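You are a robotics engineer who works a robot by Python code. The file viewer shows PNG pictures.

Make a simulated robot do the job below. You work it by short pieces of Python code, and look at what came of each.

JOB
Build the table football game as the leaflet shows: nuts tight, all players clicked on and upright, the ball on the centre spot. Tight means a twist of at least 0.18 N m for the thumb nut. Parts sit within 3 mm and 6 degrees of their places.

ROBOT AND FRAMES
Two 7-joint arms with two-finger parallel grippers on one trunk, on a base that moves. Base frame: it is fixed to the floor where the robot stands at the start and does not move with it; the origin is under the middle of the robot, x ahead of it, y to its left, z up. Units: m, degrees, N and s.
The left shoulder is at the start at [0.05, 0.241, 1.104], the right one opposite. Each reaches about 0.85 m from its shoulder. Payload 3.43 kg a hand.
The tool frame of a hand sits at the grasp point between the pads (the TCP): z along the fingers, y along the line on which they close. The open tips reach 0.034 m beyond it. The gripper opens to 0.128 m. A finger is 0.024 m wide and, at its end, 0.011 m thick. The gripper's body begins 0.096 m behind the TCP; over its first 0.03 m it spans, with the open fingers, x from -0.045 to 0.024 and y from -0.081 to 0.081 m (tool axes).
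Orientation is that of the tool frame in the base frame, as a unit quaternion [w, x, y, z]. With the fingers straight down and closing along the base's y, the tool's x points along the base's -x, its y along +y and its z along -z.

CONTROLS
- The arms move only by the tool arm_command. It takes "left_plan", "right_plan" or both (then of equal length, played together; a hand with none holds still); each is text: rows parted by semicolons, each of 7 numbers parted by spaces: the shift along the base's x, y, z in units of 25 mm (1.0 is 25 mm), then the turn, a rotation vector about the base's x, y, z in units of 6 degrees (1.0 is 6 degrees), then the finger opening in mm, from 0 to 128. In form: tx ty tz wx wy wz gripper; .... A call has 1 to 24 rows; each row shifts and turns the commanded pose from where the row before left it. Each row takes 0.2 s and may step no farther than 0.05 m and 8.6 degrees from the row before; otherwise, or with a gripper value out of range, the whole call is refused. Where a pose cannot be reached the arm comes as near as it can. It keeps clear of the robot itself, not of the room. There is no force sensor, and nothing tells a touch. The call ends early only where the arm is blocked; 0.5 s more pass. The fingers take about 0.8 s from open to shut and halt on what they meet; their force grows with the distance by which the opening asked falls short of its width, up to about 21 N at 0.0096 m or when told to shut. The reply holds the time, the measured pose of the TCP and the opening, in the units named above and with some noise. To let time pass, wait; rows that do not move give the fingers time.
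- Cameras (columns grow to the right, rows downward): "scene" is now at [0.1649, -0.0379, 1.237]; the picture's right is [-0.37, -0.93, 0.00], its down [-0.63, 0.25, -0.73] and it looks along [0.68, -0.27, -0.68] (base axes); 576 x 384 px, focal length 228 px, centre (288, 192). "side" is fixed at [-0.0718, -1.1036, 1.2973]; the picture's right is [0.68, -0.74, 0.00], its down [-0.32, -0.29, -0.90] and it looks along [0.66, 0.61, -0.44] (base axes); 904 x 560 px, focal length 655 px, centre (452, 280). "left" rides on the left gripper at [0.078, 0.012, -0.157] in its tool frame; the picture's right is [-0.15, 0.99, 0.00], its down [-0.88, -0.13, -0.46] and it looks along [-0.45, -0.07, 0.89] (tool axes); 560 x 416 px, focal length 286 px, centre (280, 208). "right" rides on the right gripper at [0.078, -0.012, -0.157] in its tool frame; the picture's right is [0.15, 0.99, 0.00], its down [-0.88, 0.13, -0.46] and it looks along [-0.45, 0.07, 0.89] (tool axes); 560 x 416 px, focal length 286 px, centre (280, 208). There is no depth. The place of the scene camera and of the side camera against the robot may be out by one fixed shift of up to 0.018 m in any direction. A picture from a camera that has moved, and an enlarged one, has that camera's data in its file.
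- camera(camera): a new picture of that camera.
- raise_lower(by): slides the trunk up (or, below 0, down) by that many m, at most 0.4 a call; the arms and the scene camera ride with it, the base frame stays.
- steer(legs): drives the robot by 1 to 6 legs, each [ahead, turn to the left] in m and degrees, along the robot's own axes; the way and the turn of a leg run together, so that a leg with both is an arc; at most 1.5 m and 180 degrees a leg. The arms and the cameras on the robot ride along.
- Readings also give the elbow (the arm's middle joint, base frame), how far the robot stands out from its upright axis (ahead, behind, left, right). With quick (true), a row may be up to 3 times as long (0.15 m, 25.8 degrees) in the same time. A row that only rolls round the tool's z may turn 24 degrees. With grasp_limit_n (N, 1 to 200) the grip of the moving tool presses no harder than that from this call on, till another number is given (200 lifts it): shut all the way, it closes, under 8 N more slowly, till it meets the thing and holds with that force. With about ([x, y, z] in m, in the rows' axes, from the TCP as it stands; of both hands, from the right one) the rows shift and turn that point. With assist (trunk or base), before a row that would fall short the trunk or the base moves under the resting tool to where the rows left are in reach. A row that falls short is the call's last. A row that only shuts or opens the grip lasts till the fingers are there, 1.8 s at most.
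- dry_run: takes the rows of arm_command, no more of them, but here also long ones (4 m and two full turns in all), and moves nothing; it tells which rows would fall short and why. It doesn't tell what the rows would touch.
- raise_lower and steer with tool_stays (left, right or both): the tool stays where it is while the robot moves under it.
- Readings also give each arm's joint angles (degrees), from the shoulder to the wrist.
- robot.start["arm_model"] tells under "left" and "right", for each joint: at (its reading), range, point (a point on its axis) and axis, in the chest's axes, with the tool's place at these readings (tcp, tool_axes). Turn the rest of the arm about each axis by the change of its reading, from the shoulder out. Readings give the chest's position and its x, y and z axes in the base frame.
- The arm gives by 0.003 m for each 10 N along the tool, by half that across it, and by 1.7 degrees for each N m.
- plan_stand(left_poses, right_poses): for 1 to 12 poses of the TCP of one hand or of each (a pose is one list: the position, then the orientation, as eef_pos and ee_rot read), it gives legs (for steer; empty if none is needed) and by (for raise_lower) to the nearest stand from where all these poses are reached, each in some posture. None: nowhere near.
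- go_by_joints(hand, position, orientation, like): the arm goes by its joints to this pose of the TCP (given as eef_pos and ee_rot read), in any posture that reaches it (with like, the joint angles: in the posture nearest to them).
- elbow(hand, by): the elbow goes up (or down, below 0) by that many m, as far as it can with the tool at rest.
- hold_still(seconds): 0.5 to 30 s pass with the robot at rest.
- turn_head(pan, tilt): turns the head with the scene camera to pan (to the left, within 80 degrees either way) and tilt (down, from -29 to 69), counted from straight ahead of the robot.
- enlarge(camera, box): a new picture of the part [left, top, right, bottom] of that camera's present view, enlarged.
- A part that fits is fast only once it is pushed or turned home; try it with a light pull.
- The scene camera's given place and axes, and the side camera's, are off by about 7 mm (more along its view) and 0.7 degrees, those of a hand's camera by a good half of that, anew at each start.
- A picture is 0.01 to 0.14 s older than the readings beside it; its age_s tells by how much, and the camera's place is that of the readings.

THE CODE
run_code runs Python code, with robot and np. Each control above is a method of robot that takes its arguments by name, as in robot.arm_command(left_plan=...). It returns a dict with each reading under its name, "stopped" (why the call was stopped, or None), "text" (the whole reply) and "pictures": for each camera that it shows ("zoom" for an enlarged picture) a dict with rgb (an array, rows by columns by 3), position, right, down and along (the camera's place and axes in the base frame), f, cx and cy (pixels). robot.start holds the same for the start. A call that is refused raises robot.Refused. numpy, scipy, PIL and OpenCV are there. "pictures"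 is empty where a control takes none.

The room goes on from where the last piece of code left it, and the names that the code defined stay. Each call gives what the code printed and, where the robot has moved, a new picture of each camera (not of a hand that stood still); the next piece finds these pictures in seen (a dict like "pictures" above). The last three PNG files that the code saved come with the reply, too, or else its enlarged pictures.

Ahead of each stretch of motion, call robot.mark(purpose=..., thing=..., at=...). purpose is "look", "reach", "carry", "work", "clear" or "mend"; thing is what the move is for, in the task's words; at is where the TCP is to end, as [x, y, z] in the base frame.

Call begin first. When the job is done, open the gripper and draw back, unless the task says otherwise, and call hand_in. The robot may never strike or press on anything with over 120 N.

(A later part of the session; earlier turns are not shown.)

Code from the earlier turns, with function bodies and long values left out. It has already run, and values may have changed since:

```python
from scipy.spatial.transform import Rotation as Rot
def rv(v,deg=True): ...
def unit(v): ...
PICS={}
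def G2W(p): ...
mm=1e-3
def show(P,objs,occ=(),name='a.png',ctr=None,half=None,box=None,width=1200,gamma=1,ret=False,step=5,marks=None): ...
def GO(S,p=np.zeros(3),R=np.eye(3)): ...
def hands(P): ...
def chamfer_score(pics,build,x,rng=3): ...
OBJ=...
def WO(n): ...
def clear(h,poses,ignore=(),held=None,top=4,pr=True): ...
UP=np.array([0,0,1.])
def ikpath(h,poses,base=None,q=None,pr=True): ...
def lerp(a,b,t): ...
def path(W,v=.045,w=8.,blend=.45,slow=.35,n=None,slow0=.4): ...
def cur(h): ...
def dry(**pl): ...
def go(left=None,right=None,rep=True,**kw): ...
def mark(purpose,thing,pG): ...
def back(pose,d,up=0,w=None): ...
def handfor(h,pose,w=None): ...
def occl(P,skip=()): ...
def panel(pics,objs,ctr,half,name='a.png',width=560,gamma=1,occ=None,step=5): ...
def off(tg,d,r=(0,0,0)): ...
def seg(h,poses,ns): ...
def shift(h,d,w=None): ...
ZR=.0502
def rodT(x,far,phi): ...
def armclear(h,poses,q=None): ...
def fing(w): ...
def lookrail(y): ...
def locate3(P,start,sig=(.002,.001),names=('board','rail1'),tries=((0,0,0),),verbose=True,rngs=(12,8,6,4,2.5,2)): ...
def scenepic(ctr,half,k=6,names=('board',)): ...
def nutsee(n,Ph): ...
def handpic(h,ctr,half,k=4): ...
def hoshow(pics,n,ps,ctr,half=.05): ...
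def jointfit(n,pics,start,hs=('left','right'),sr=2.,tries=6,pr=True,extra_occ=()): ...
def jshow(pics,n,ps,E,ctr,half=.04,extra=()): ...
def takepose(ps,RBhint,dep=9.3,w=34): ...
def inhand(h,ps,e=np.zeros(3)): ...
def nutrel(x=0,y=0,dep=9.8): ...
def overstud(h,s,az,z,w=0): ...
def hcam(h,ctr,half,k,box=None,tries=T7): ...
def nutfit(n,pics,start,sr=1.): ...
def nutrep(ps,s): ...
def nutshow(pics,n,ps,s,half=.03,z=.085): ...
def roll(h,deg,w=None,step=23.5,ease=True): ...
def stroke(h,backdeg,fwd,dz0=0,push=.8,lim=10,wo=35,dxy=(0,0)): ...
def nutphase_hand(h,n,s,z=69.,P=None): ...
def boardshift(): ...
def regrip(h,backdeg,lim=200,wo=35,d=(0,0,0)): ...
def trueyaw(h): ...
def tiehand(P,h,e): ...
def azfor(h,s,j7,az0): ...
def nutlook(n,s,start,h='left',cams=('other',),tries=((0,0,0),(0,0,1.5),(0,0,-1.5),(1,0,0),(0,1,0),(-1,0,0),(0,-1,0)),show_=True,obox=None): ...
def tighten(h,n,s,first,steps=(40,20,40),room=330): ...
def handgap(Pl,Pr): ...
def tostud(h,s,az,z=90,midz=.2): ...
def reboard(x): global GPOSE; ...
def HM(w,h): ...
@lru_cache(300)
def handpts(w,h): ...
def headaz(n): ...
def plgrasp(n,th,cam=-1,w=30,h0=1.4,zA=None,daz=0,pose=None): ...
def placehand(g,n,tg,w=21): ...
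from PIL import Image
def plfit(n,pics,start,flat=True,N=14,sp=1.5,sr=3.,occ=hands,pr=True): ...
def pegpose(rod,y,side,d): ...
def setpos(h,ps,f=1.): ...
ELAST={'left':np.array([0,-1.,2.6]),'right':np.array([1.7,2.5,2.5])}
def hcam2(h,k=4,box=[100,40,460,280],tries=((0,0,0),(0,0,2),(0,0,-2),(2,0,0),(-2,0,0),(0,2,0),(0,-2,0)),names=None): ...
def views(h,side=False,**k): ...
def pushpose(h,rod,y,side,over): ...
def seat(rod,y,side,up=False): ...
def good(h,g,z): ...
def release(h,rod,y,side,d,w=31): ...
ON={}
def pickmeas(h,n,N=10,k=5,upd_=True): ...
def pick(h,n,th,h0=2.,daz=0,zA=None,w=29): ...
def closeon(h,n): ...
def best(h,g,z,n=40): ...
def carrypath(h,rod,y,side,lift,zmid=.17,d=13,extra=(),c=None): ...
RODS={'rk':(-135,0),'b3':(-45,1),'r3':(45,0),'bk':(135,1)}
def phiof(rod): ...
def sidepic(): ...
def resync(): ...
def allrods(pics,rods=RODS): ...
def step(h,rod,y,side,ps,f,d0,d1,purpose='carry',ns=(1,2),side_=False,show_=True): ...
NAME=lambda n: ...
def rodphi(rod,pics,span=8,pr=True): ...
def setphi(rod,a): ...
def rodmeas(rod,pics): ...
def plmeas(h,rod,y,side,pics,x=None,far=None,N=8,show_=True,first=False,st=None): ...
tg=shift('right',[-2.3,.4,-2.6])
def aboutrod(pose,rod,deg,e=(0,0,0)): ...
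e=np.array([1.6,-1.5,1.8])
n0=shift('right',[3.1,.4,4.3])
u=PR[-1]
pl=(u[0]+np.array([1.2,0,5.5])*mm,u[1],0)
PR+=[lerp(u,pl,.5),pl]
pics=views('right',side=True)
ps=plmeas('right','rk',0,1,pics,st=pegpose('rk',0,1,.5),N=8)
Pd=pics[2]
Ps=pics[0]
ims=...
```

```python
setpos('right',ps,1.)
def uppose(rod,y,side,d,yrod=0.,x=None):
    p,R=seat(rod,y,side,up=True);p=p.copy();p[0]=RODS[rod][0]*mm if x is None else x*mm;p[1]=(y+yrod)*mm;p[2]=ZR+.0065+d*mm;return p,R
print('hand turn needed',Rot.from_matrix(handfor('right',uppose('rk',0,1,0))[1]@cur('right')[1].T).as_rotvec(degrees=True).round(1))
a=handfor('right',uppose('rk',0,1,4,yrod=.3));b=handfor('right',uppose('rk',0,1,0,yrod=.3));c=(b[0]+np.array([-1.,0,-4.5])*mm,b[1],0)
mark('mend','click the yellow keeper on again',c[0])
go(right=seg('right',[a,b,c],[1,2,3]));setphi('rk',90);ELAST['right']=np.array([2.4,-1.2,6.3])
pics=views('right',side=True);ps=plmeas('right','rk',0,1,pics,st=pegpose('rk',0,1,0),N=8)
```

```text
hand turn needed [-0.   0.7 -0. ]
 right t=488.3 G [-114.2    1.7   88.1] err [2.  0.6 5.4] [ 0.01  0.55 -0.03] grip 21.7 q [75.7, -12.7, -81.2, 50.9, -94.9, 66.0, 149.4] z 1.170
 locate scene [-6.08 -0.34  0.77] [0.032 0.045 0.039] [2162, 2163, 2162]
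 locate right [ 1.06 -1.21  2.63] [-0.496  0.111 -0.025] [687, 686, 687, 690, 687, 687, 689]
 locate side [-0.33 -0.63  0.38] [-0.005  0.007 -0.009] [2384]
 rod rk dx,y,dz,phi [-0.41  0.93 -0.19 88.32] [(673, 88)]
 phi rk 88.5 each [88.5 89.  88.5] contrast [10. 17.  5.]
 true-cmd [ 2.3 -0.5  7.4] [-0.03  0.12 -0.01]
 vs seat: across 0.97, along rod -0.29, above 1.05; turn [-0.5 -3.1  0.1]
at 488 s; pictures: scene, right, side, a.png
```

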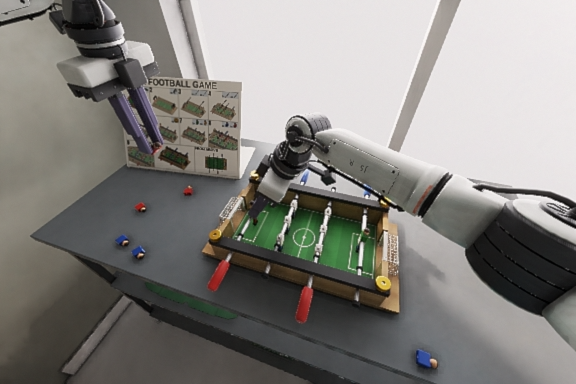

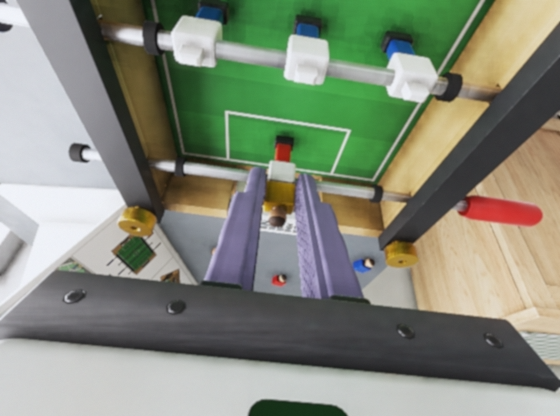

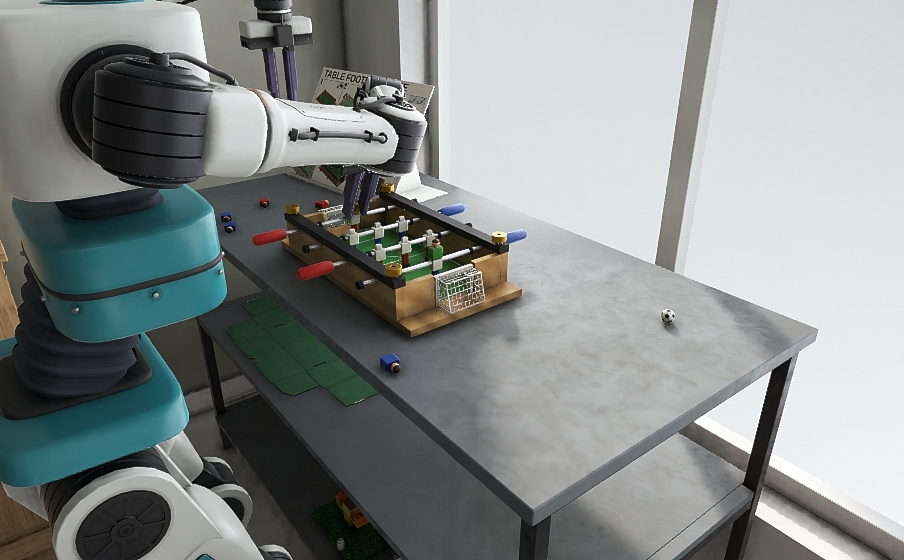

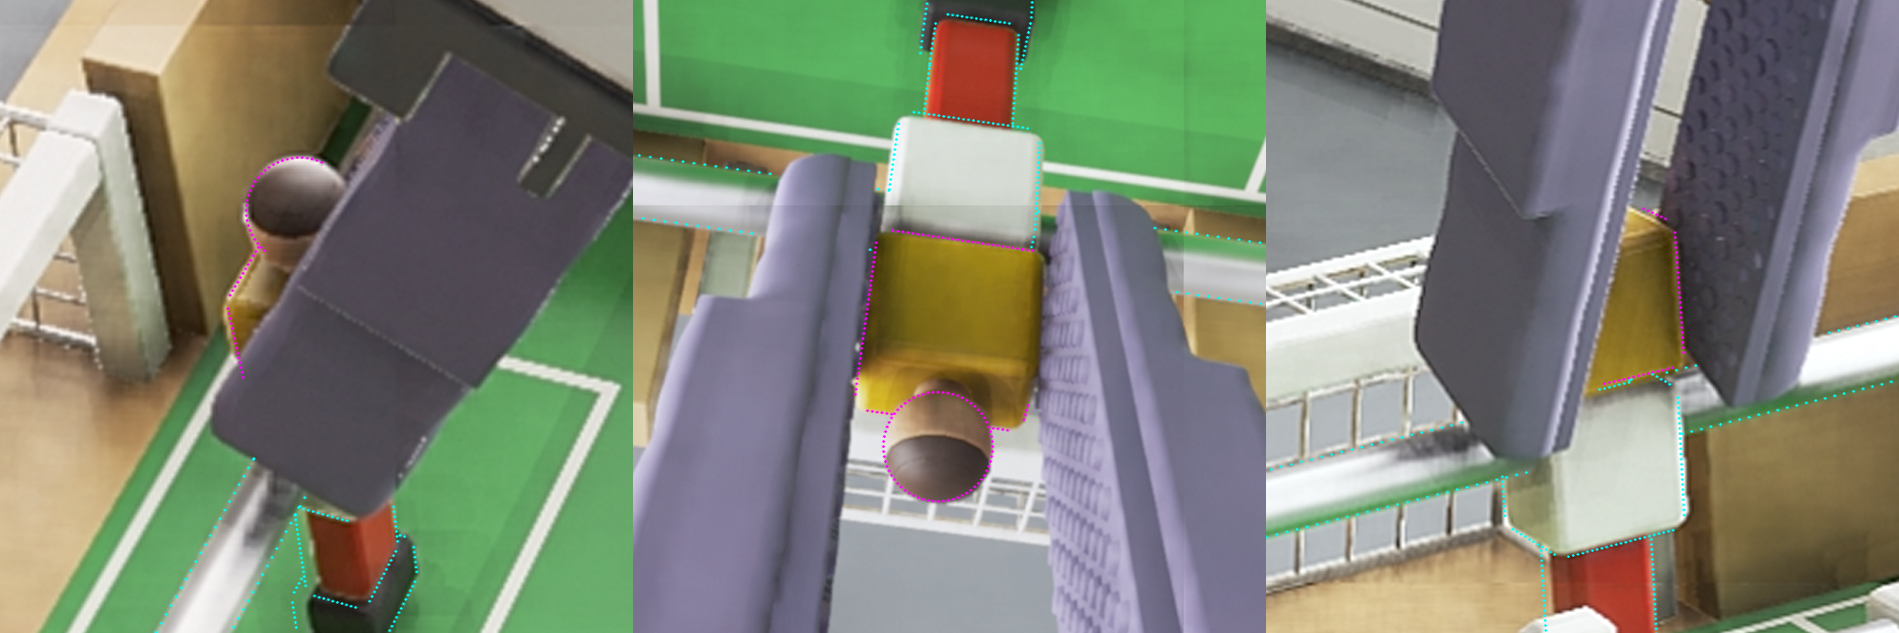

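```python
n0=shift('right',[.9,-.3,5.4]);p1=(n0[0]+np.array([.2,0,1.3])*mm,n0[1],0)
mark('work','light pull on the yellow keeper',p1[0])
go(right=[lerp(cur('right'),n0,.6),n0,p1]);ELAST['right']=np.array([1.2,-.8,1.])
pics=views('right',side=True);ps=plmeas('right','rk',0,1,pics,st=pegpose('rk',0,1,.3),N=8)
```

```text
right t=489.3 G [-114.5   -0.2   89.3] err [ 0.6 -1.  -0.1] [-0.1   0.02  0.01] grip 21.7 q [76.0, -12.8, -81.4, 51.1, -94.9, 66.5, 149.8] z 1.170
 locate scene [-6.04 -0.17  0.68] [0.026 0.049 0.047] [2161, 2162, 2160]
 locate right [-0.69 -1.99  1.02] [-0.139  0.003 -0.032] [708, 706, 706, 705, 707, 708, 707]
 locate side [-0.34 -0.63  0.38] [-0.005  0.007 -0.01 ] [2386]
 rod rk dx,y,dz,phi [ 0.39  0.33  0.28 88.34] [(602, 88)]
 phi rk 88.5 each [88.5 89.  88. ] contrast [10. 20.  6.]
 true-cmd [ 1.7 -1.1  1.3] [ 0.02 -0.18 -0.02]
 vs seat: across 0.39, along rod -0.51, above 0.87; turn [-0.2 -2.   0.2]
at 489 s; pictures: scene, side, a.png
```

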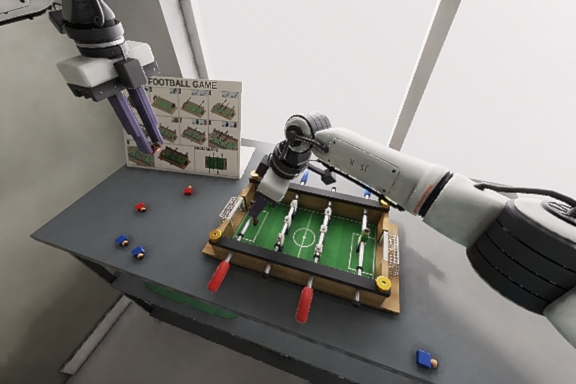

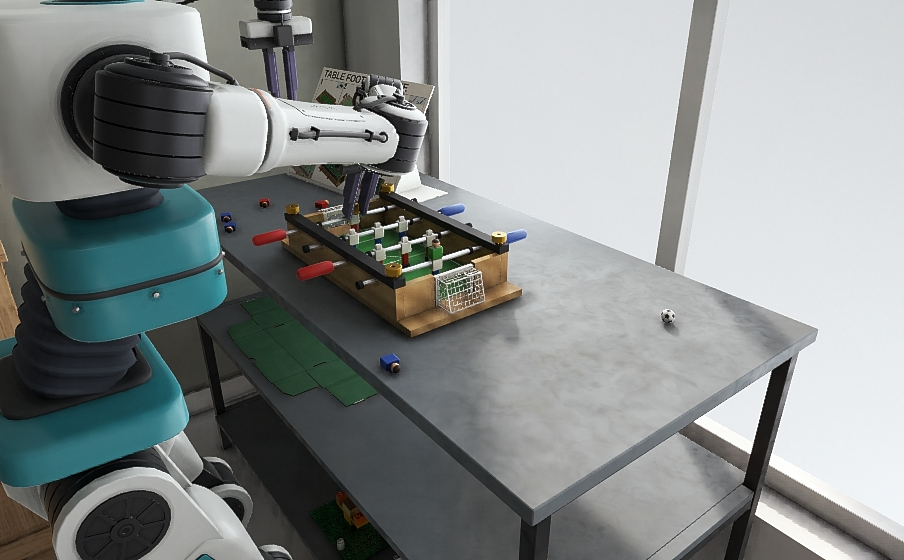

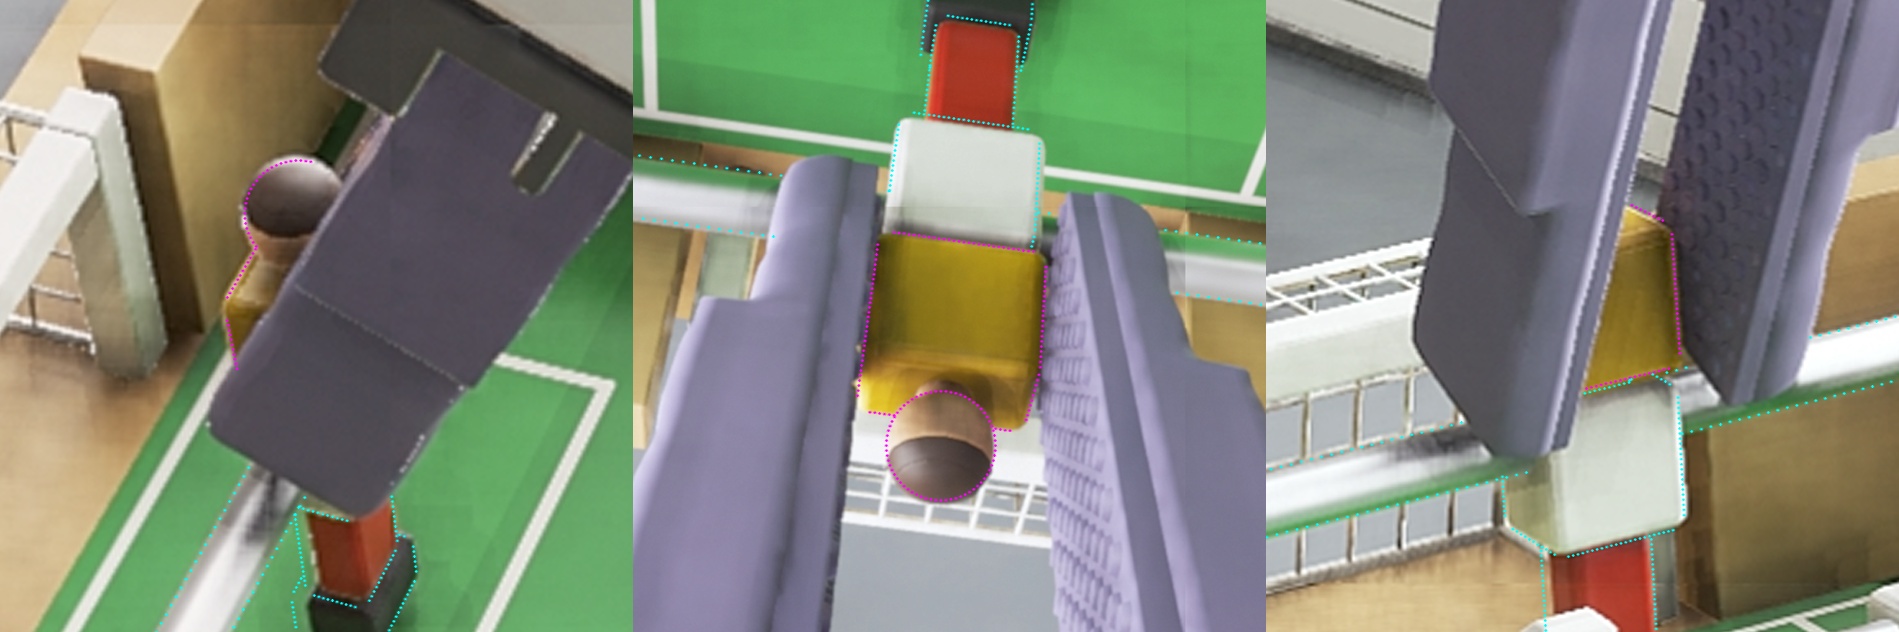

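```python
p1=shift('right',[-.2,0,1.6])
mark('work','light pull on the yellow keeper',p1[0])
go(right=[p1]);ELAST['right']=np.array([1.6,-1,0.])
pics=views('right',side=True);ps=plmeas('right','rk',0,1,pics,st=pegpose('rk',0,1,.8),N=8)
```

```text
right t=489.5 G [-114.4   -0.1   89.5] err [ 0.9 -0.8 -1.5] [-0.2   0.11 -0.06] grip 21.7 q [76.0, -12.8, -81.3, 51.0, -94.8, 66.6, 149.9] z 1.170
 locate scene [-6.04 -0.21  0.81] [0.027 0.051 0.045] [2162, 2164, 2163]
 locate right [-0.95 -1.97  1.09] [-0.13  -0.058  0.011] [707, 709, 706, 707, 705, 708, 706]
 locate side [-0.32 -0.61  0.37] [-0.005  0.007 -0.01 ] [2386]
 rod rk dx,y,dz,phi [ 0.06  0.08  0.39 88.64] [(682, 89)]
 phi rk 89.0 each [89.  89.5 89. ] contrast [10. 14.  4.]
 true-cmd [ 1.9 -1.2  0.1] [-0.01 -0.2  -0.02]
 vs seat: across 0.75, along rod -0.42, above 1.14; turn [-0.2 -0.8  0.5]
at 490 s; pictures: scene, side, a.png
```

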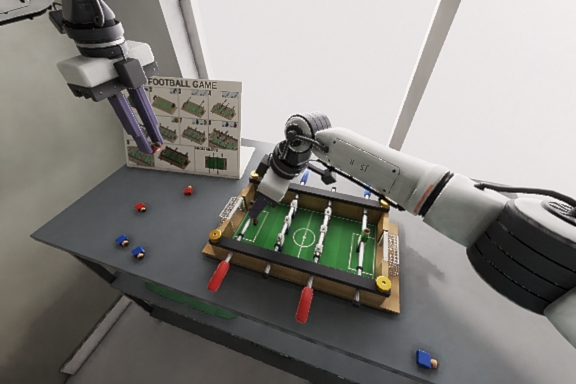

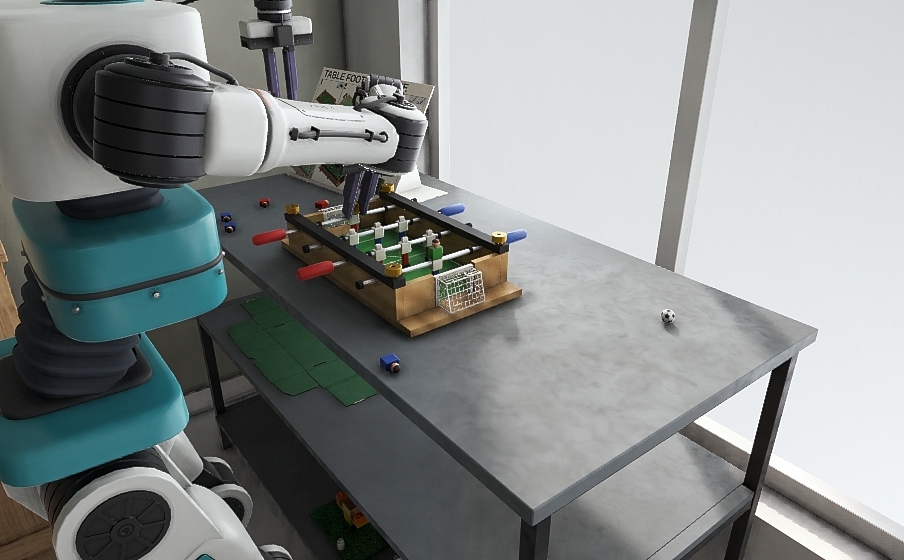

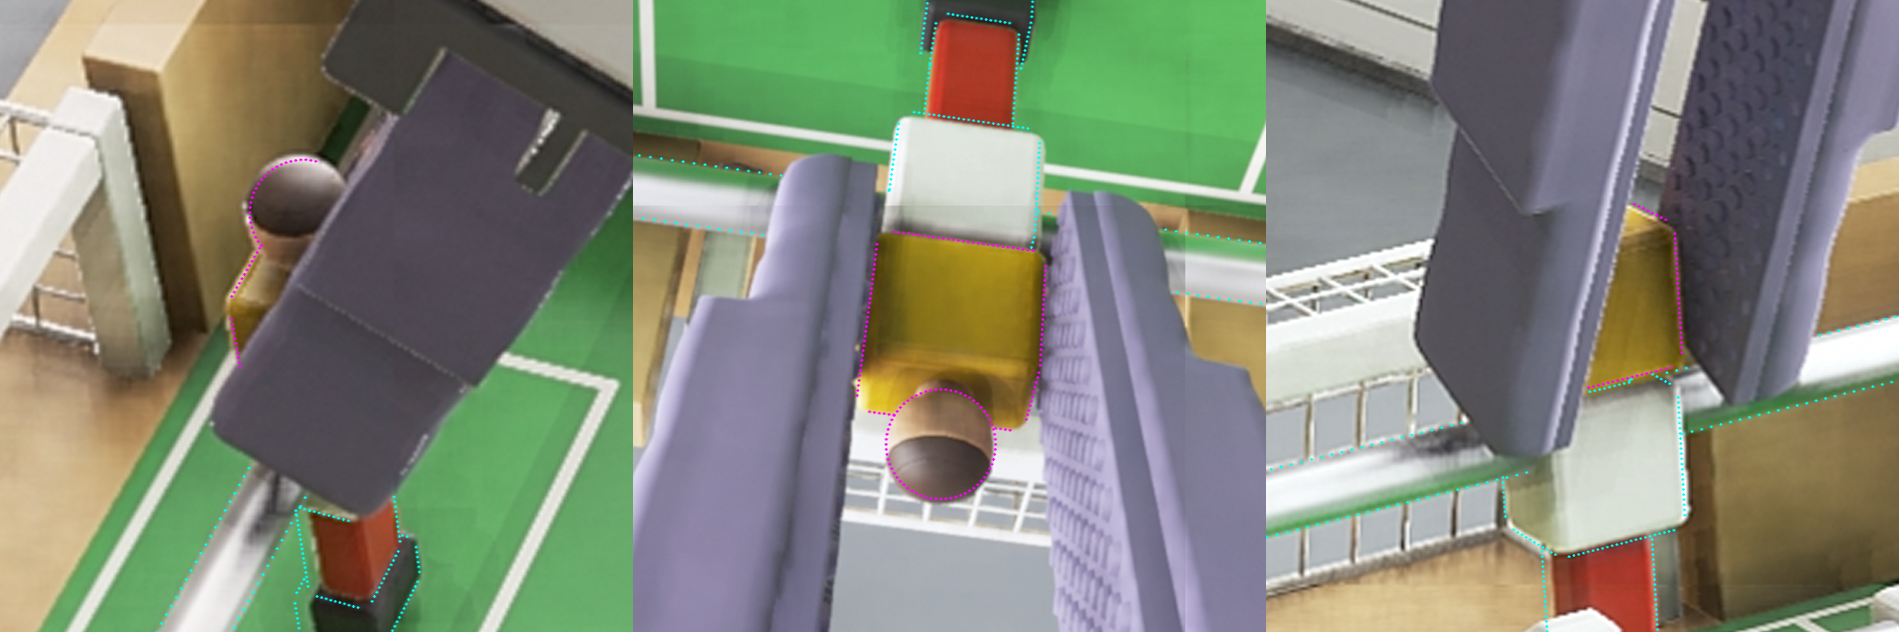

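```python
mark('clear','yellow keeper',cur('right')[0])
release('right','rk',0,1,[.1,0,-2.2],w=33)
ELAST['right']=np.array([1.6,-1,1.8])
pics=views('right',side=True)
def seated(n,pics,show_=True):
    rod,y,side=ON[n];rodmeas(rod,pics);resync();s=seat(rod,y,side)
    ps=plfit(n,pics,off(s,(0,0,.5)),flat=False,N=10,sr=2,sp=1.,pr=False,occ=lambda P:hands(P)+[WO(m) for m in ON if m!=n]+[WO('rail1'),WO('rail2')]);d=(ps[0]-s[0])*1e3;z=s[1][:,2];e=np.array([z[2],0,-z[0]])
    print(' ',n,'vs seat: across %.2f, along rod %.2f, above %.2f; turn'%(d@e,d[1],d@z),Rot.from_matrix(ps[1]@s[1].T).as_rotvec(degrees=True).round(1),'tilt %.1f'%np.degrees(np.arccos(ps[1][2,2])))
    if show_: panel(pics,[GO(OBJ[n][0],*ps),WO(rod)],s[0]+UP*.008,.035,width=min(700,1900//len(pics)),gamma=.8)
    return ps
seated('yellow',pics);seated('green',[pics[0],pics[2]],False)
```

```text
right t=490.4 G [-114.8    0.1   89.8] err [ 0.4 -0.7  1. ] [-0.25  0.19  0.12] grip 32.7 q [76.0, -12.9, -81.2, 50.8, -94.7, 66.5, 149.6] z 1.170
 locate scene [-6.02 -0.08  0.67] [0.023 0.048 0.046] [2163, 2161, 2160]
 locate right [-0.42 -0.43  1.2 ] [-0.179 -0.051  0.055] [612, 607, 611, 613, 612, 606, 613]
 locate side [-0.34 -0.63  0.38] [-0.005  0.008 -0.01 ] [2392]
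 rod rk dx,y,dz,phi [ 0.05  0.18 -0.21 88.41] [(683, 88)]
 phi rk 88.5 each [88.5 89.  88.5] contrast [10. 20.  5.]
  yellow vs seat: across 0.80, along rod 0.02, above 1.02; turn [ 0.4 -1.8 -1.1] tilt 0.5
 rod bk dx,y,dz,phi [ 0.39  1.17 -0.17 90.58] [(573, 91)]
 phi bk 90.6 each [90.6 90.1] contrast [7. 3.]
  green vs seat: across 0.17, along rod -0.49, above -0.09; turn [-0.6  1.5  1.1] tilt 2.1
at 490 s; pictures: scene, right, side, a.png
```

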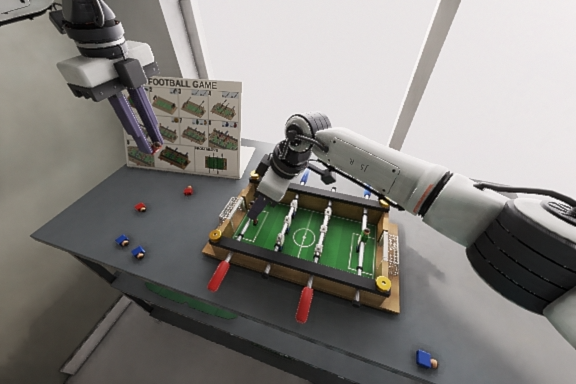

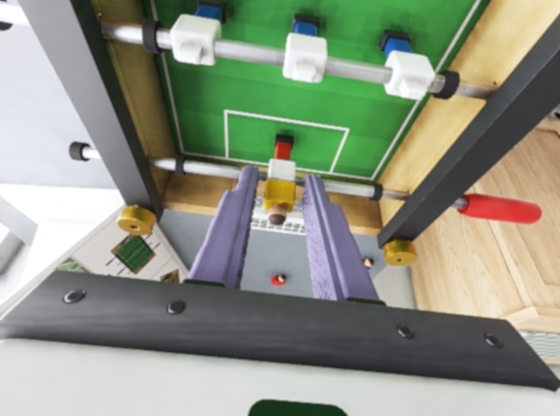

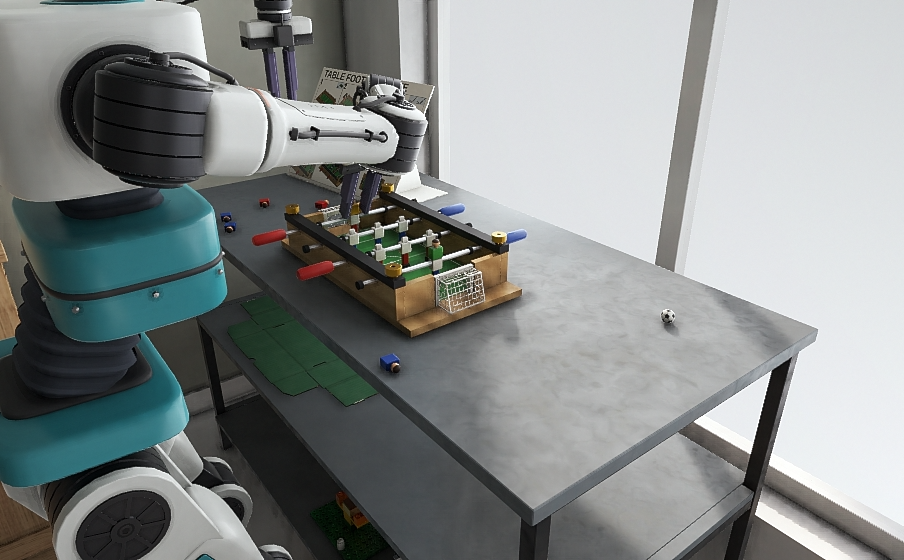

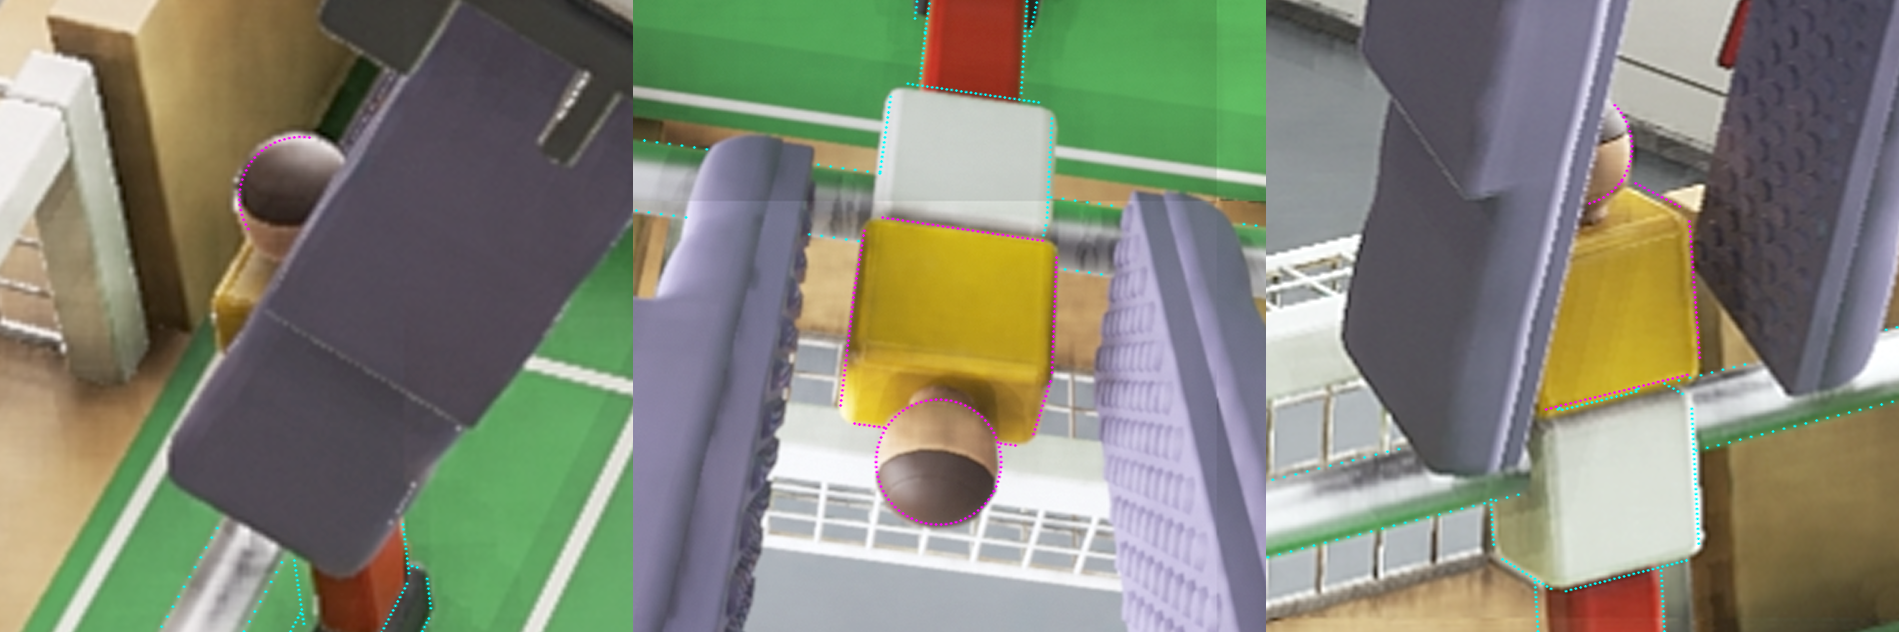

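```python
cr=cur('right');gC=plgrasp('blueC',45,w=32,h0=2.);hovC=back(gC,.022,.018)
u=back(cr,.02,.05)
def rollmid(a,b,t,sign):
    """interpolate with the roll about the tool's z going the given way round"""
    z=unit(a[1][:,2]*(1-t)+b[1][:,2]*t);ax=lambda u,v:Rot.align_vectors([v],[u])[0].as_matrix()
    Rb=ax(b[1][:,2],a[1][:,2])@b[1];ang=np.degrees(np.arctan2(a[1][:,1]@Rb[:,0],a[1][:,0]@Rb[:,0]))
    if ang*sign<0: ang+=360*sign
    return (a[0]*(1-t)+b[0]*t,ax(a[1][:,2],z)@a[1]@rv([0,0,ang*t]),b[2]),ang
pre=back(gC,.04,.075)
ms=[]
for t,zz in((.33,.185),(.66,.18)):
    m,ang=rollmid(u,pre,t,-1);ms.append((m[0]*[1,1,0]+[0,0,zz],m[1],32))
PR=path([cr,u]+ms+[pre,hovC]);print(ang,len(PR))
Q,E=ikpath('right',PR);print(np.degrees(Q[::3]).round(0));clear('right',PR);armclear('right',PR);dry(right=PR+[gC]);clear('right',[gC])
cl=cur('left');hv=handfor('left',pegpose('r3',54.1,-1,12));hv2=handfor('left',pegpose('r3',54.1,-1,62))
PL=path([cl,hv2,hv]);PL=[cl]*(len(PR)-len(PL))+PL
ikpath('left',PL);clear('left',PL);armclear('left',PL);handgap(PL,PR);dry(left=PL)
Image.new('RGB',(8,8)).save('t.png')
```

```text
-176.0753606579595 27
 ik right maxerr 0.0@0 end [ 44.  84. -75. 124. -65.  41. -71.] min j4 53 j7 -71..152 j6 41..70
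[[ 79. -12. -81.  53. -93.  68. 151.]
 [ 84.   2. -82.  74. -90.  68. 143.]
 [ 85.  15. -83.  91. -88.  66. 124.]
 [ 84.  27. -82. 105. -87.  63. 102.]
 [ 82.  40. -81. 116. -87.  61.  77.]
 [ 77.  53. -78. 124. -83.  60.  48.]
 [ 70.  68. -74. 130. -79.  56.  13.]
 [ 60.  82. -72. 131. -70.  51. -28.]
 [ 50.  89. -74. 127. -61.  46. -69.]]
 clear right ['fing-yellow 6@0', 'fing-rk 16@0', 'fing-blueC 22@26', 'fing-table 36@26']
 arm clear (np.float64(0.18494105766083196), 'table', 26)
 dry: every row is in reach
 clear right ['fing-table 2@0', 'fing-blueC 5@0', 'fing-board 37@0']
 ik left maxerr 0.0@15 end [ 73.  38. -83.  74. -58.  59. 111.] min j4 74 j7 110..121 j6 59..104
 clear left ['held-r3 6@26', 'fing-r3 7@26', 'fing-rail1 26@26', 'held-rail1 33@26']
 arm clear (np.float64(0.14061277252070314), 'rail1', 26)
 hand gap [210 204 217 233 247 262 275 290 308 326 346 366 386 403 421 440 434 414 395 379 365 350 331 316 302 295 293]
 dry: every row is in reach
at 490 s; pictures: scene, side, t.png
```

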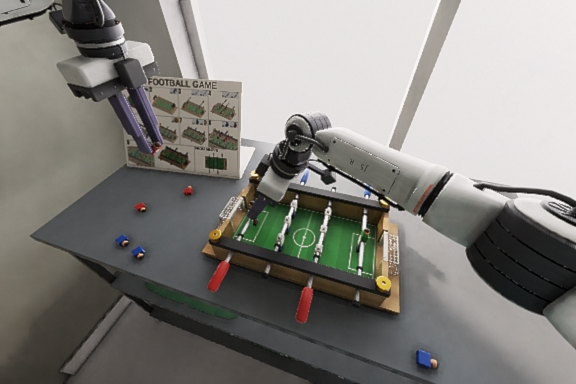

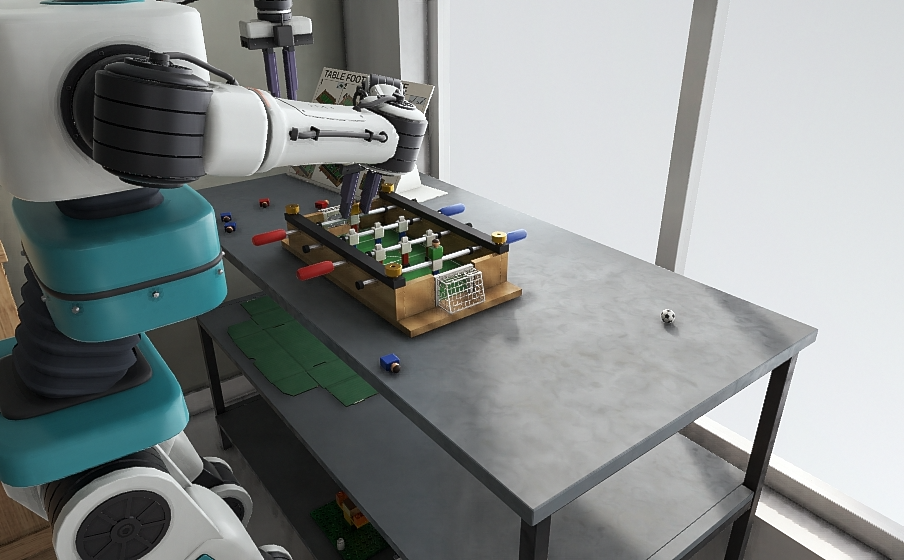

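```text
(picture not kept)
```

```python
mark('clear','yellow keeper',u[0]);go(right=path([cr,u]),rep=False)
ms=[]
for t,zz in((.33,.185),(.66,.17)):
    m,ang=rollmid(u,hovC,t,-1);ms.append((m[0]*[1,1,0]+[0,0,zz],m[1],32))
m,_=rollmid(u,hovC,.9,-1);ms.append((back(gC,.04,.075)[0],m[1],32))
PR=path([cur('right')]+ms+[hovC],w=8.4,slow0=.6);print(len(PR))
PL=path([cl,hv2,hv],n=18);PL=[cl]*(len(PR)-len(PL))+PL
d1=clear('right',PR);d2=clear('left',PL);handgap(PL,PR);assert d1>.015 and dry(right=PR)
mark('carry','red player to the red three-player rod (left hand); blue player (right hand reaches)',hv[0])
go(left=PL,right=PR)
pickmeas('right','blueC');Image.open('a.png').save('b.png')
ELAST['left']=np.array([0,-1,1.5])
pics=views('left',side=True);ps=plmeas('left','r3',54.1,-1,pics,first=True)
```

```text
23
 clear right ['fing-blueC 22@22', 'fing-nut1 27@15', 'fing-table 36@22', 'fing-board 37@14']
 clear left ['held-r3 6@22', 'fing-r3 7@22', 'fing-rail1 26@22', 'held-rail1 33@22']
 hand gap [211 226 241 255 269 272 267 259 252 247 240 235 234 238 245 257 273 285 295 300 298 295 293]
 dry: every row is in reach
 left t=496.6 G [15.4 51.4 99.4] err [-1.7 -2.1 -0.1] [ 0.14 -0.04 -0.02] grip 21.4 q [78.7, 38.3, -93.2, 75.1, -50.5, 54.1, 107.8] z 1.171
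 right t=496.6 G [ 305.9 -182.5   53.2] err [2.3 0.1 1.2] [ 0.2  -0.13 -0.38] grip 32.7 q [40.0, 84.7, -71.3, 124.3, -66.0, 40.5, -70.9] z 1.171
   108 [ 0.4  0.1  0.2 -0.  -0.  -0.8]
   107 [ 0.4  0.1  0.2 -0.  -0.  -0.7]
   107 [ 0.4  0.1  0.2 -0.  -0.  -0.7]
   107 [ 0.4  0.1  0.2 -0.  -0.  -0.8]
  blueC [ 260.  -178.8   -8.9] was [ 259.6 -179.1   -9.1] az -5.4 was -4.6
 locate scene [-5.92 -0.12  0.66] [0.019 0.053 0.044] [2098, 2101, 2098]
 locate left [-0.87 -0.57  1.18] [-0.131 -0.059  0.062] [563, 563, 564, 561, 567, 565, 564]
 locate side [-0.52 -0.61  0.01] [ 0.023 -0.003 -0.025] [289]
 rod r3 dx,y,dz,phi [-0.31  0.17 -0.38 89.68] [(856, 90)]
 phi r3 91.9 each [89.9 91.9 97.4] contrast [15. 47.  4.]
 true-cmd [ 0.  -3.1  1. ] [ 0.15 -0.02  0.14]
 vs seat: across 0.09, along rod -2.90, above 13.36; turn [ 0.3  3.4 -0.1]
at 497 s; pictures: scene, right, left, side, b.png, a.png
```

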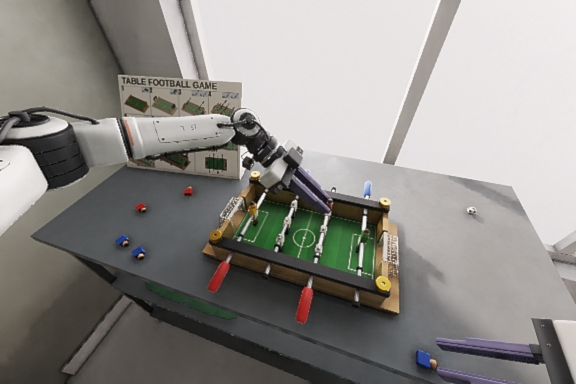

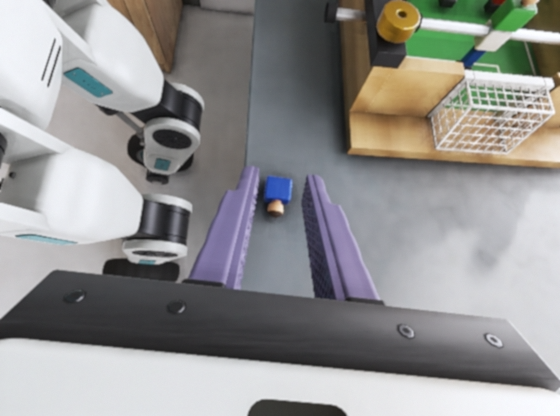

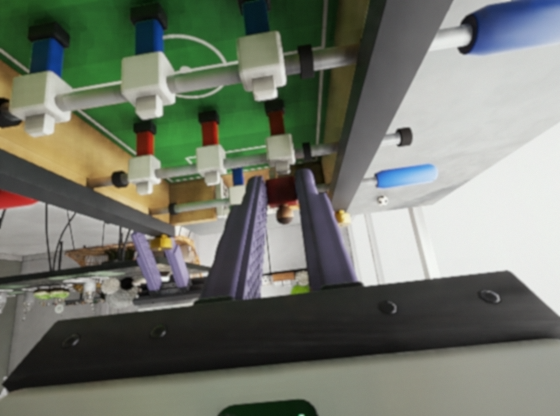

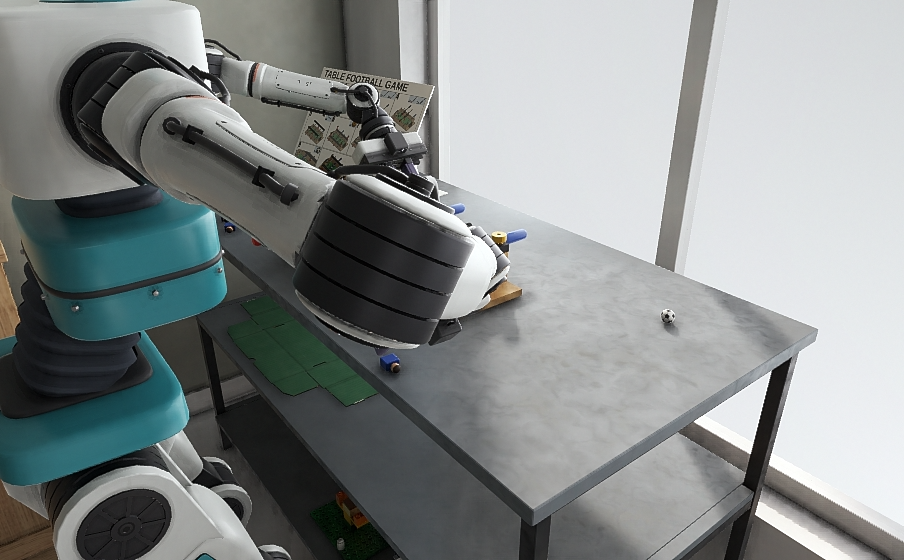

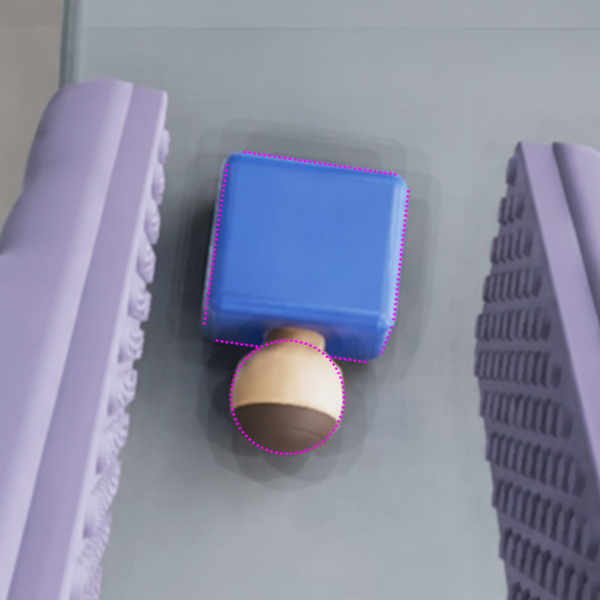

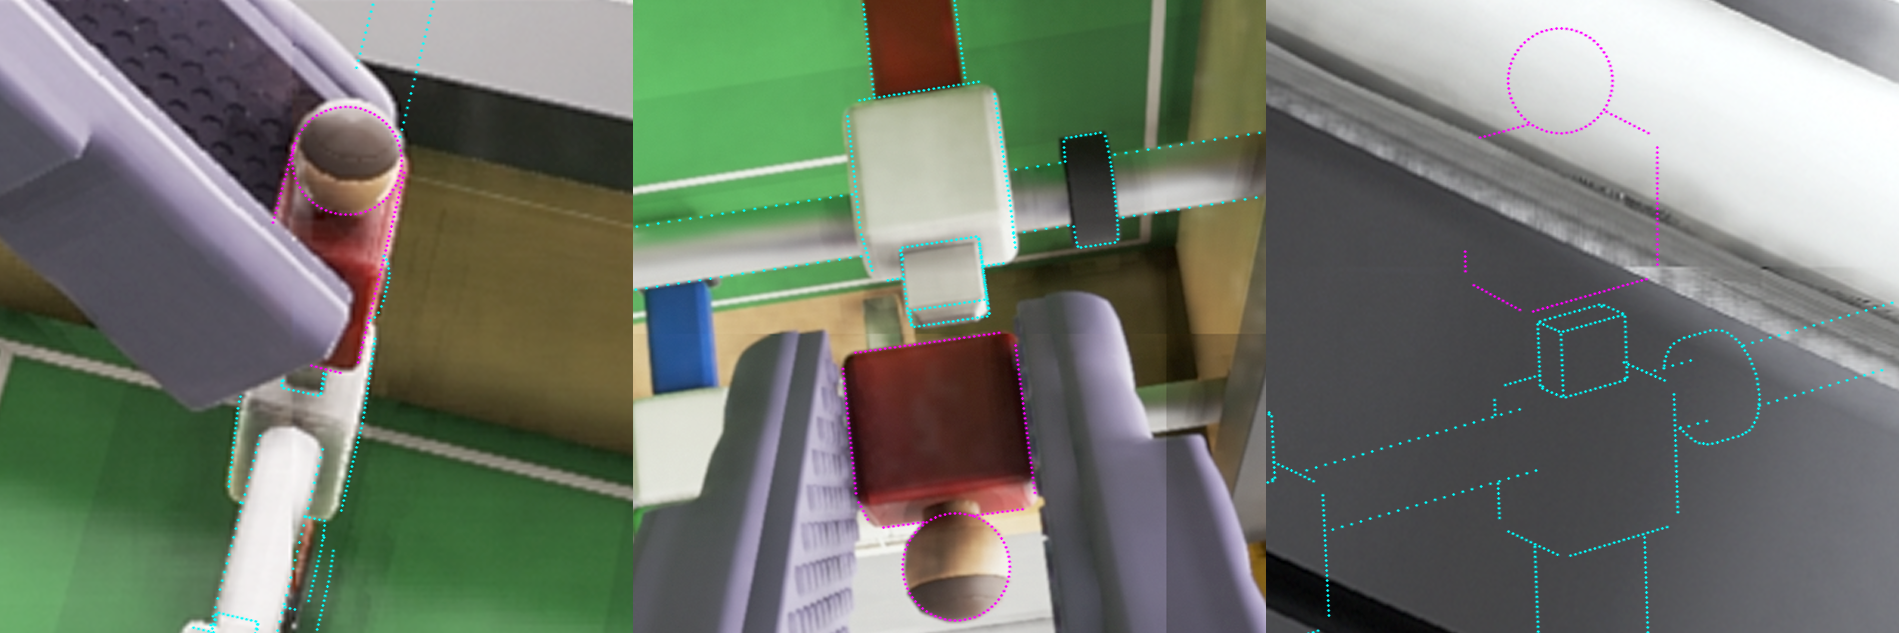

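```python
def rodphi(rod,pics,span=7,pr=True):
    x,far=RODS[rod];S=[c for c in OBJ[rod][0] if c.c[2]<-.012];rest=[c for c in OBJ[rod][0] if c.c[2]>=-.012];p=OBJ[rod][1];ph0=phiof(rod)
    pics=[P for P in pics if P['cam']!='side']
    O={id(P):[WO('board')]+occl(P,[rod]) for P in pics};A=np.arange(-span,span+.01,.5)+ph0
    sc=np.array([[chamfer_score([P],lambda v,P:([GO(S,p,rodT(x,far,a)[1])],O[id(P)]+[GO(rest,p,rodT(x,far,a)[1])]),0) for P in pics] for a in A])
    sc=np.array([np.convolve(np.r_[s[0],s,s[-1]],[.25,.5,.25],'valid') for s in sc.T]).T
    e=A[sc.argmax(0)];ct=sc.max(0)-np.median(sc,0);w=np.minimum(ct,8)*[1. if P['cam']=='scene' else .35 for P in pics];a=(e*w).sum()/w.sum()
    if pr: print(' phi',rod,'%.1f'%a,'each',e.round(1),'contrast',ct.round())
    return a
setphi('r3',90);ps=plmeas('left','r3',54.1,-1,pics[:2],first=True,show_=False)
setpos('left',(ps[0]+np.array([0,1.2,.4])*mm,ps[1]),1.)
a=handfor('left',pegpose('r3',54.1,-1,12));tg=handfor('left',pegpose('r3',54.1,-1,9.6))
gC=plgrasp('blueC',45,w=29,h0=2.);PR=path([cur('right'),back(gC,.006,.01),gC],n=5)
mark('carry','red player onto its peg (left hand); blue player (right hand grasps)',tg[0])
go(left=seg('left',[a,tg],[2,3]),right=PR)
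mark('reach','blue player',gC[0]);closeon('right','blueC');Image.open('a.png').save('b.png')
pics=views('left');ps=plmeas('left','r3',54.1,-1,pics)
```

```text
rod r3 dx,y,dz,phi [-0.31  0.19 -0.38 89.72] [(829, 90)]
 phi r3 89.0 each [88. 92.] contrast [11. 34.]
 true-cmd [ 0.  -3.1  1. ] [ 0.15 -0.02  0.14]
 vs seat: across -0.95, along rod -2.91, above 13.35; turn [ 0.3  0.7 -0.1]
 left t=498.0 G [18.2 53.7 96. ] err [ 0.1 -1.5  0.5] [ 0.06 -0.31 -0.05] grip 21.4 q [78.4, 37.7, -93.1, 74.1, -50.4, 54.2, 107.3] z 1.171
 right t=498.0 G [ 288.  -182.4   18.7] err [-0.5 -0.9  0.2] [ 0.18 -0.02  0.12] grip 29.7 q [37.4, 79.5, -73.5, 121.8, -72.0, 36.5, -68.5] z 1.171
 right t=499.6 G [ 289.1 -182.4   20.7] err [ 0.5 -0.9  2.2] [ 0.18 -0.02  0.12] grip 21.5 q [37.4, 79.6, -73.5, 121.8, -71.8, 36.6, -68.6] z 1.171
   115 [ 1.  -0.2 -0.1  0.  -0.  -0.1]
   115 [ 1.  -0.2 -0.1  0.  -0.  -0.1]
   115 [ 1.  -0.2 -0.1  0.  -0.  -0.1]
   114 [ 1.  -0.2 -0.1  0.  -0.  -0.1]
  blueC [ 261.  -178.9   -9.1] was [ 260.  -178.8   -9. ] az -5.4 was -5.4
 in hand [ 0.2 -0.1 38.9]
 locate scene [-6.07 -0.12  0.73] [0.022 0.043 0.044] [2100, 2100, 2100]
 locate left [-1.28 -0.78  1.24] [ 0.067 -0.092  0.095] [576, 578, 574, 577, 580, 579, 574]
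 rod r3 dx,y,dz,phi [-0.31  0.12 -0.32 89.66] [(797, 90)]
 phi r3 88.9 each [88.  91.5] contrast [13. 33.]
 true-cmd [-0.3 -2.6  1.9] [ 0.13 -0.28  0.16]
 vs seat: across -0.03, along rod -0.61, above 10.15; turn [ 0.3  0.8 -0. ]
at 500 s; pictures: scene, right, left, side, b.png, a.png
```

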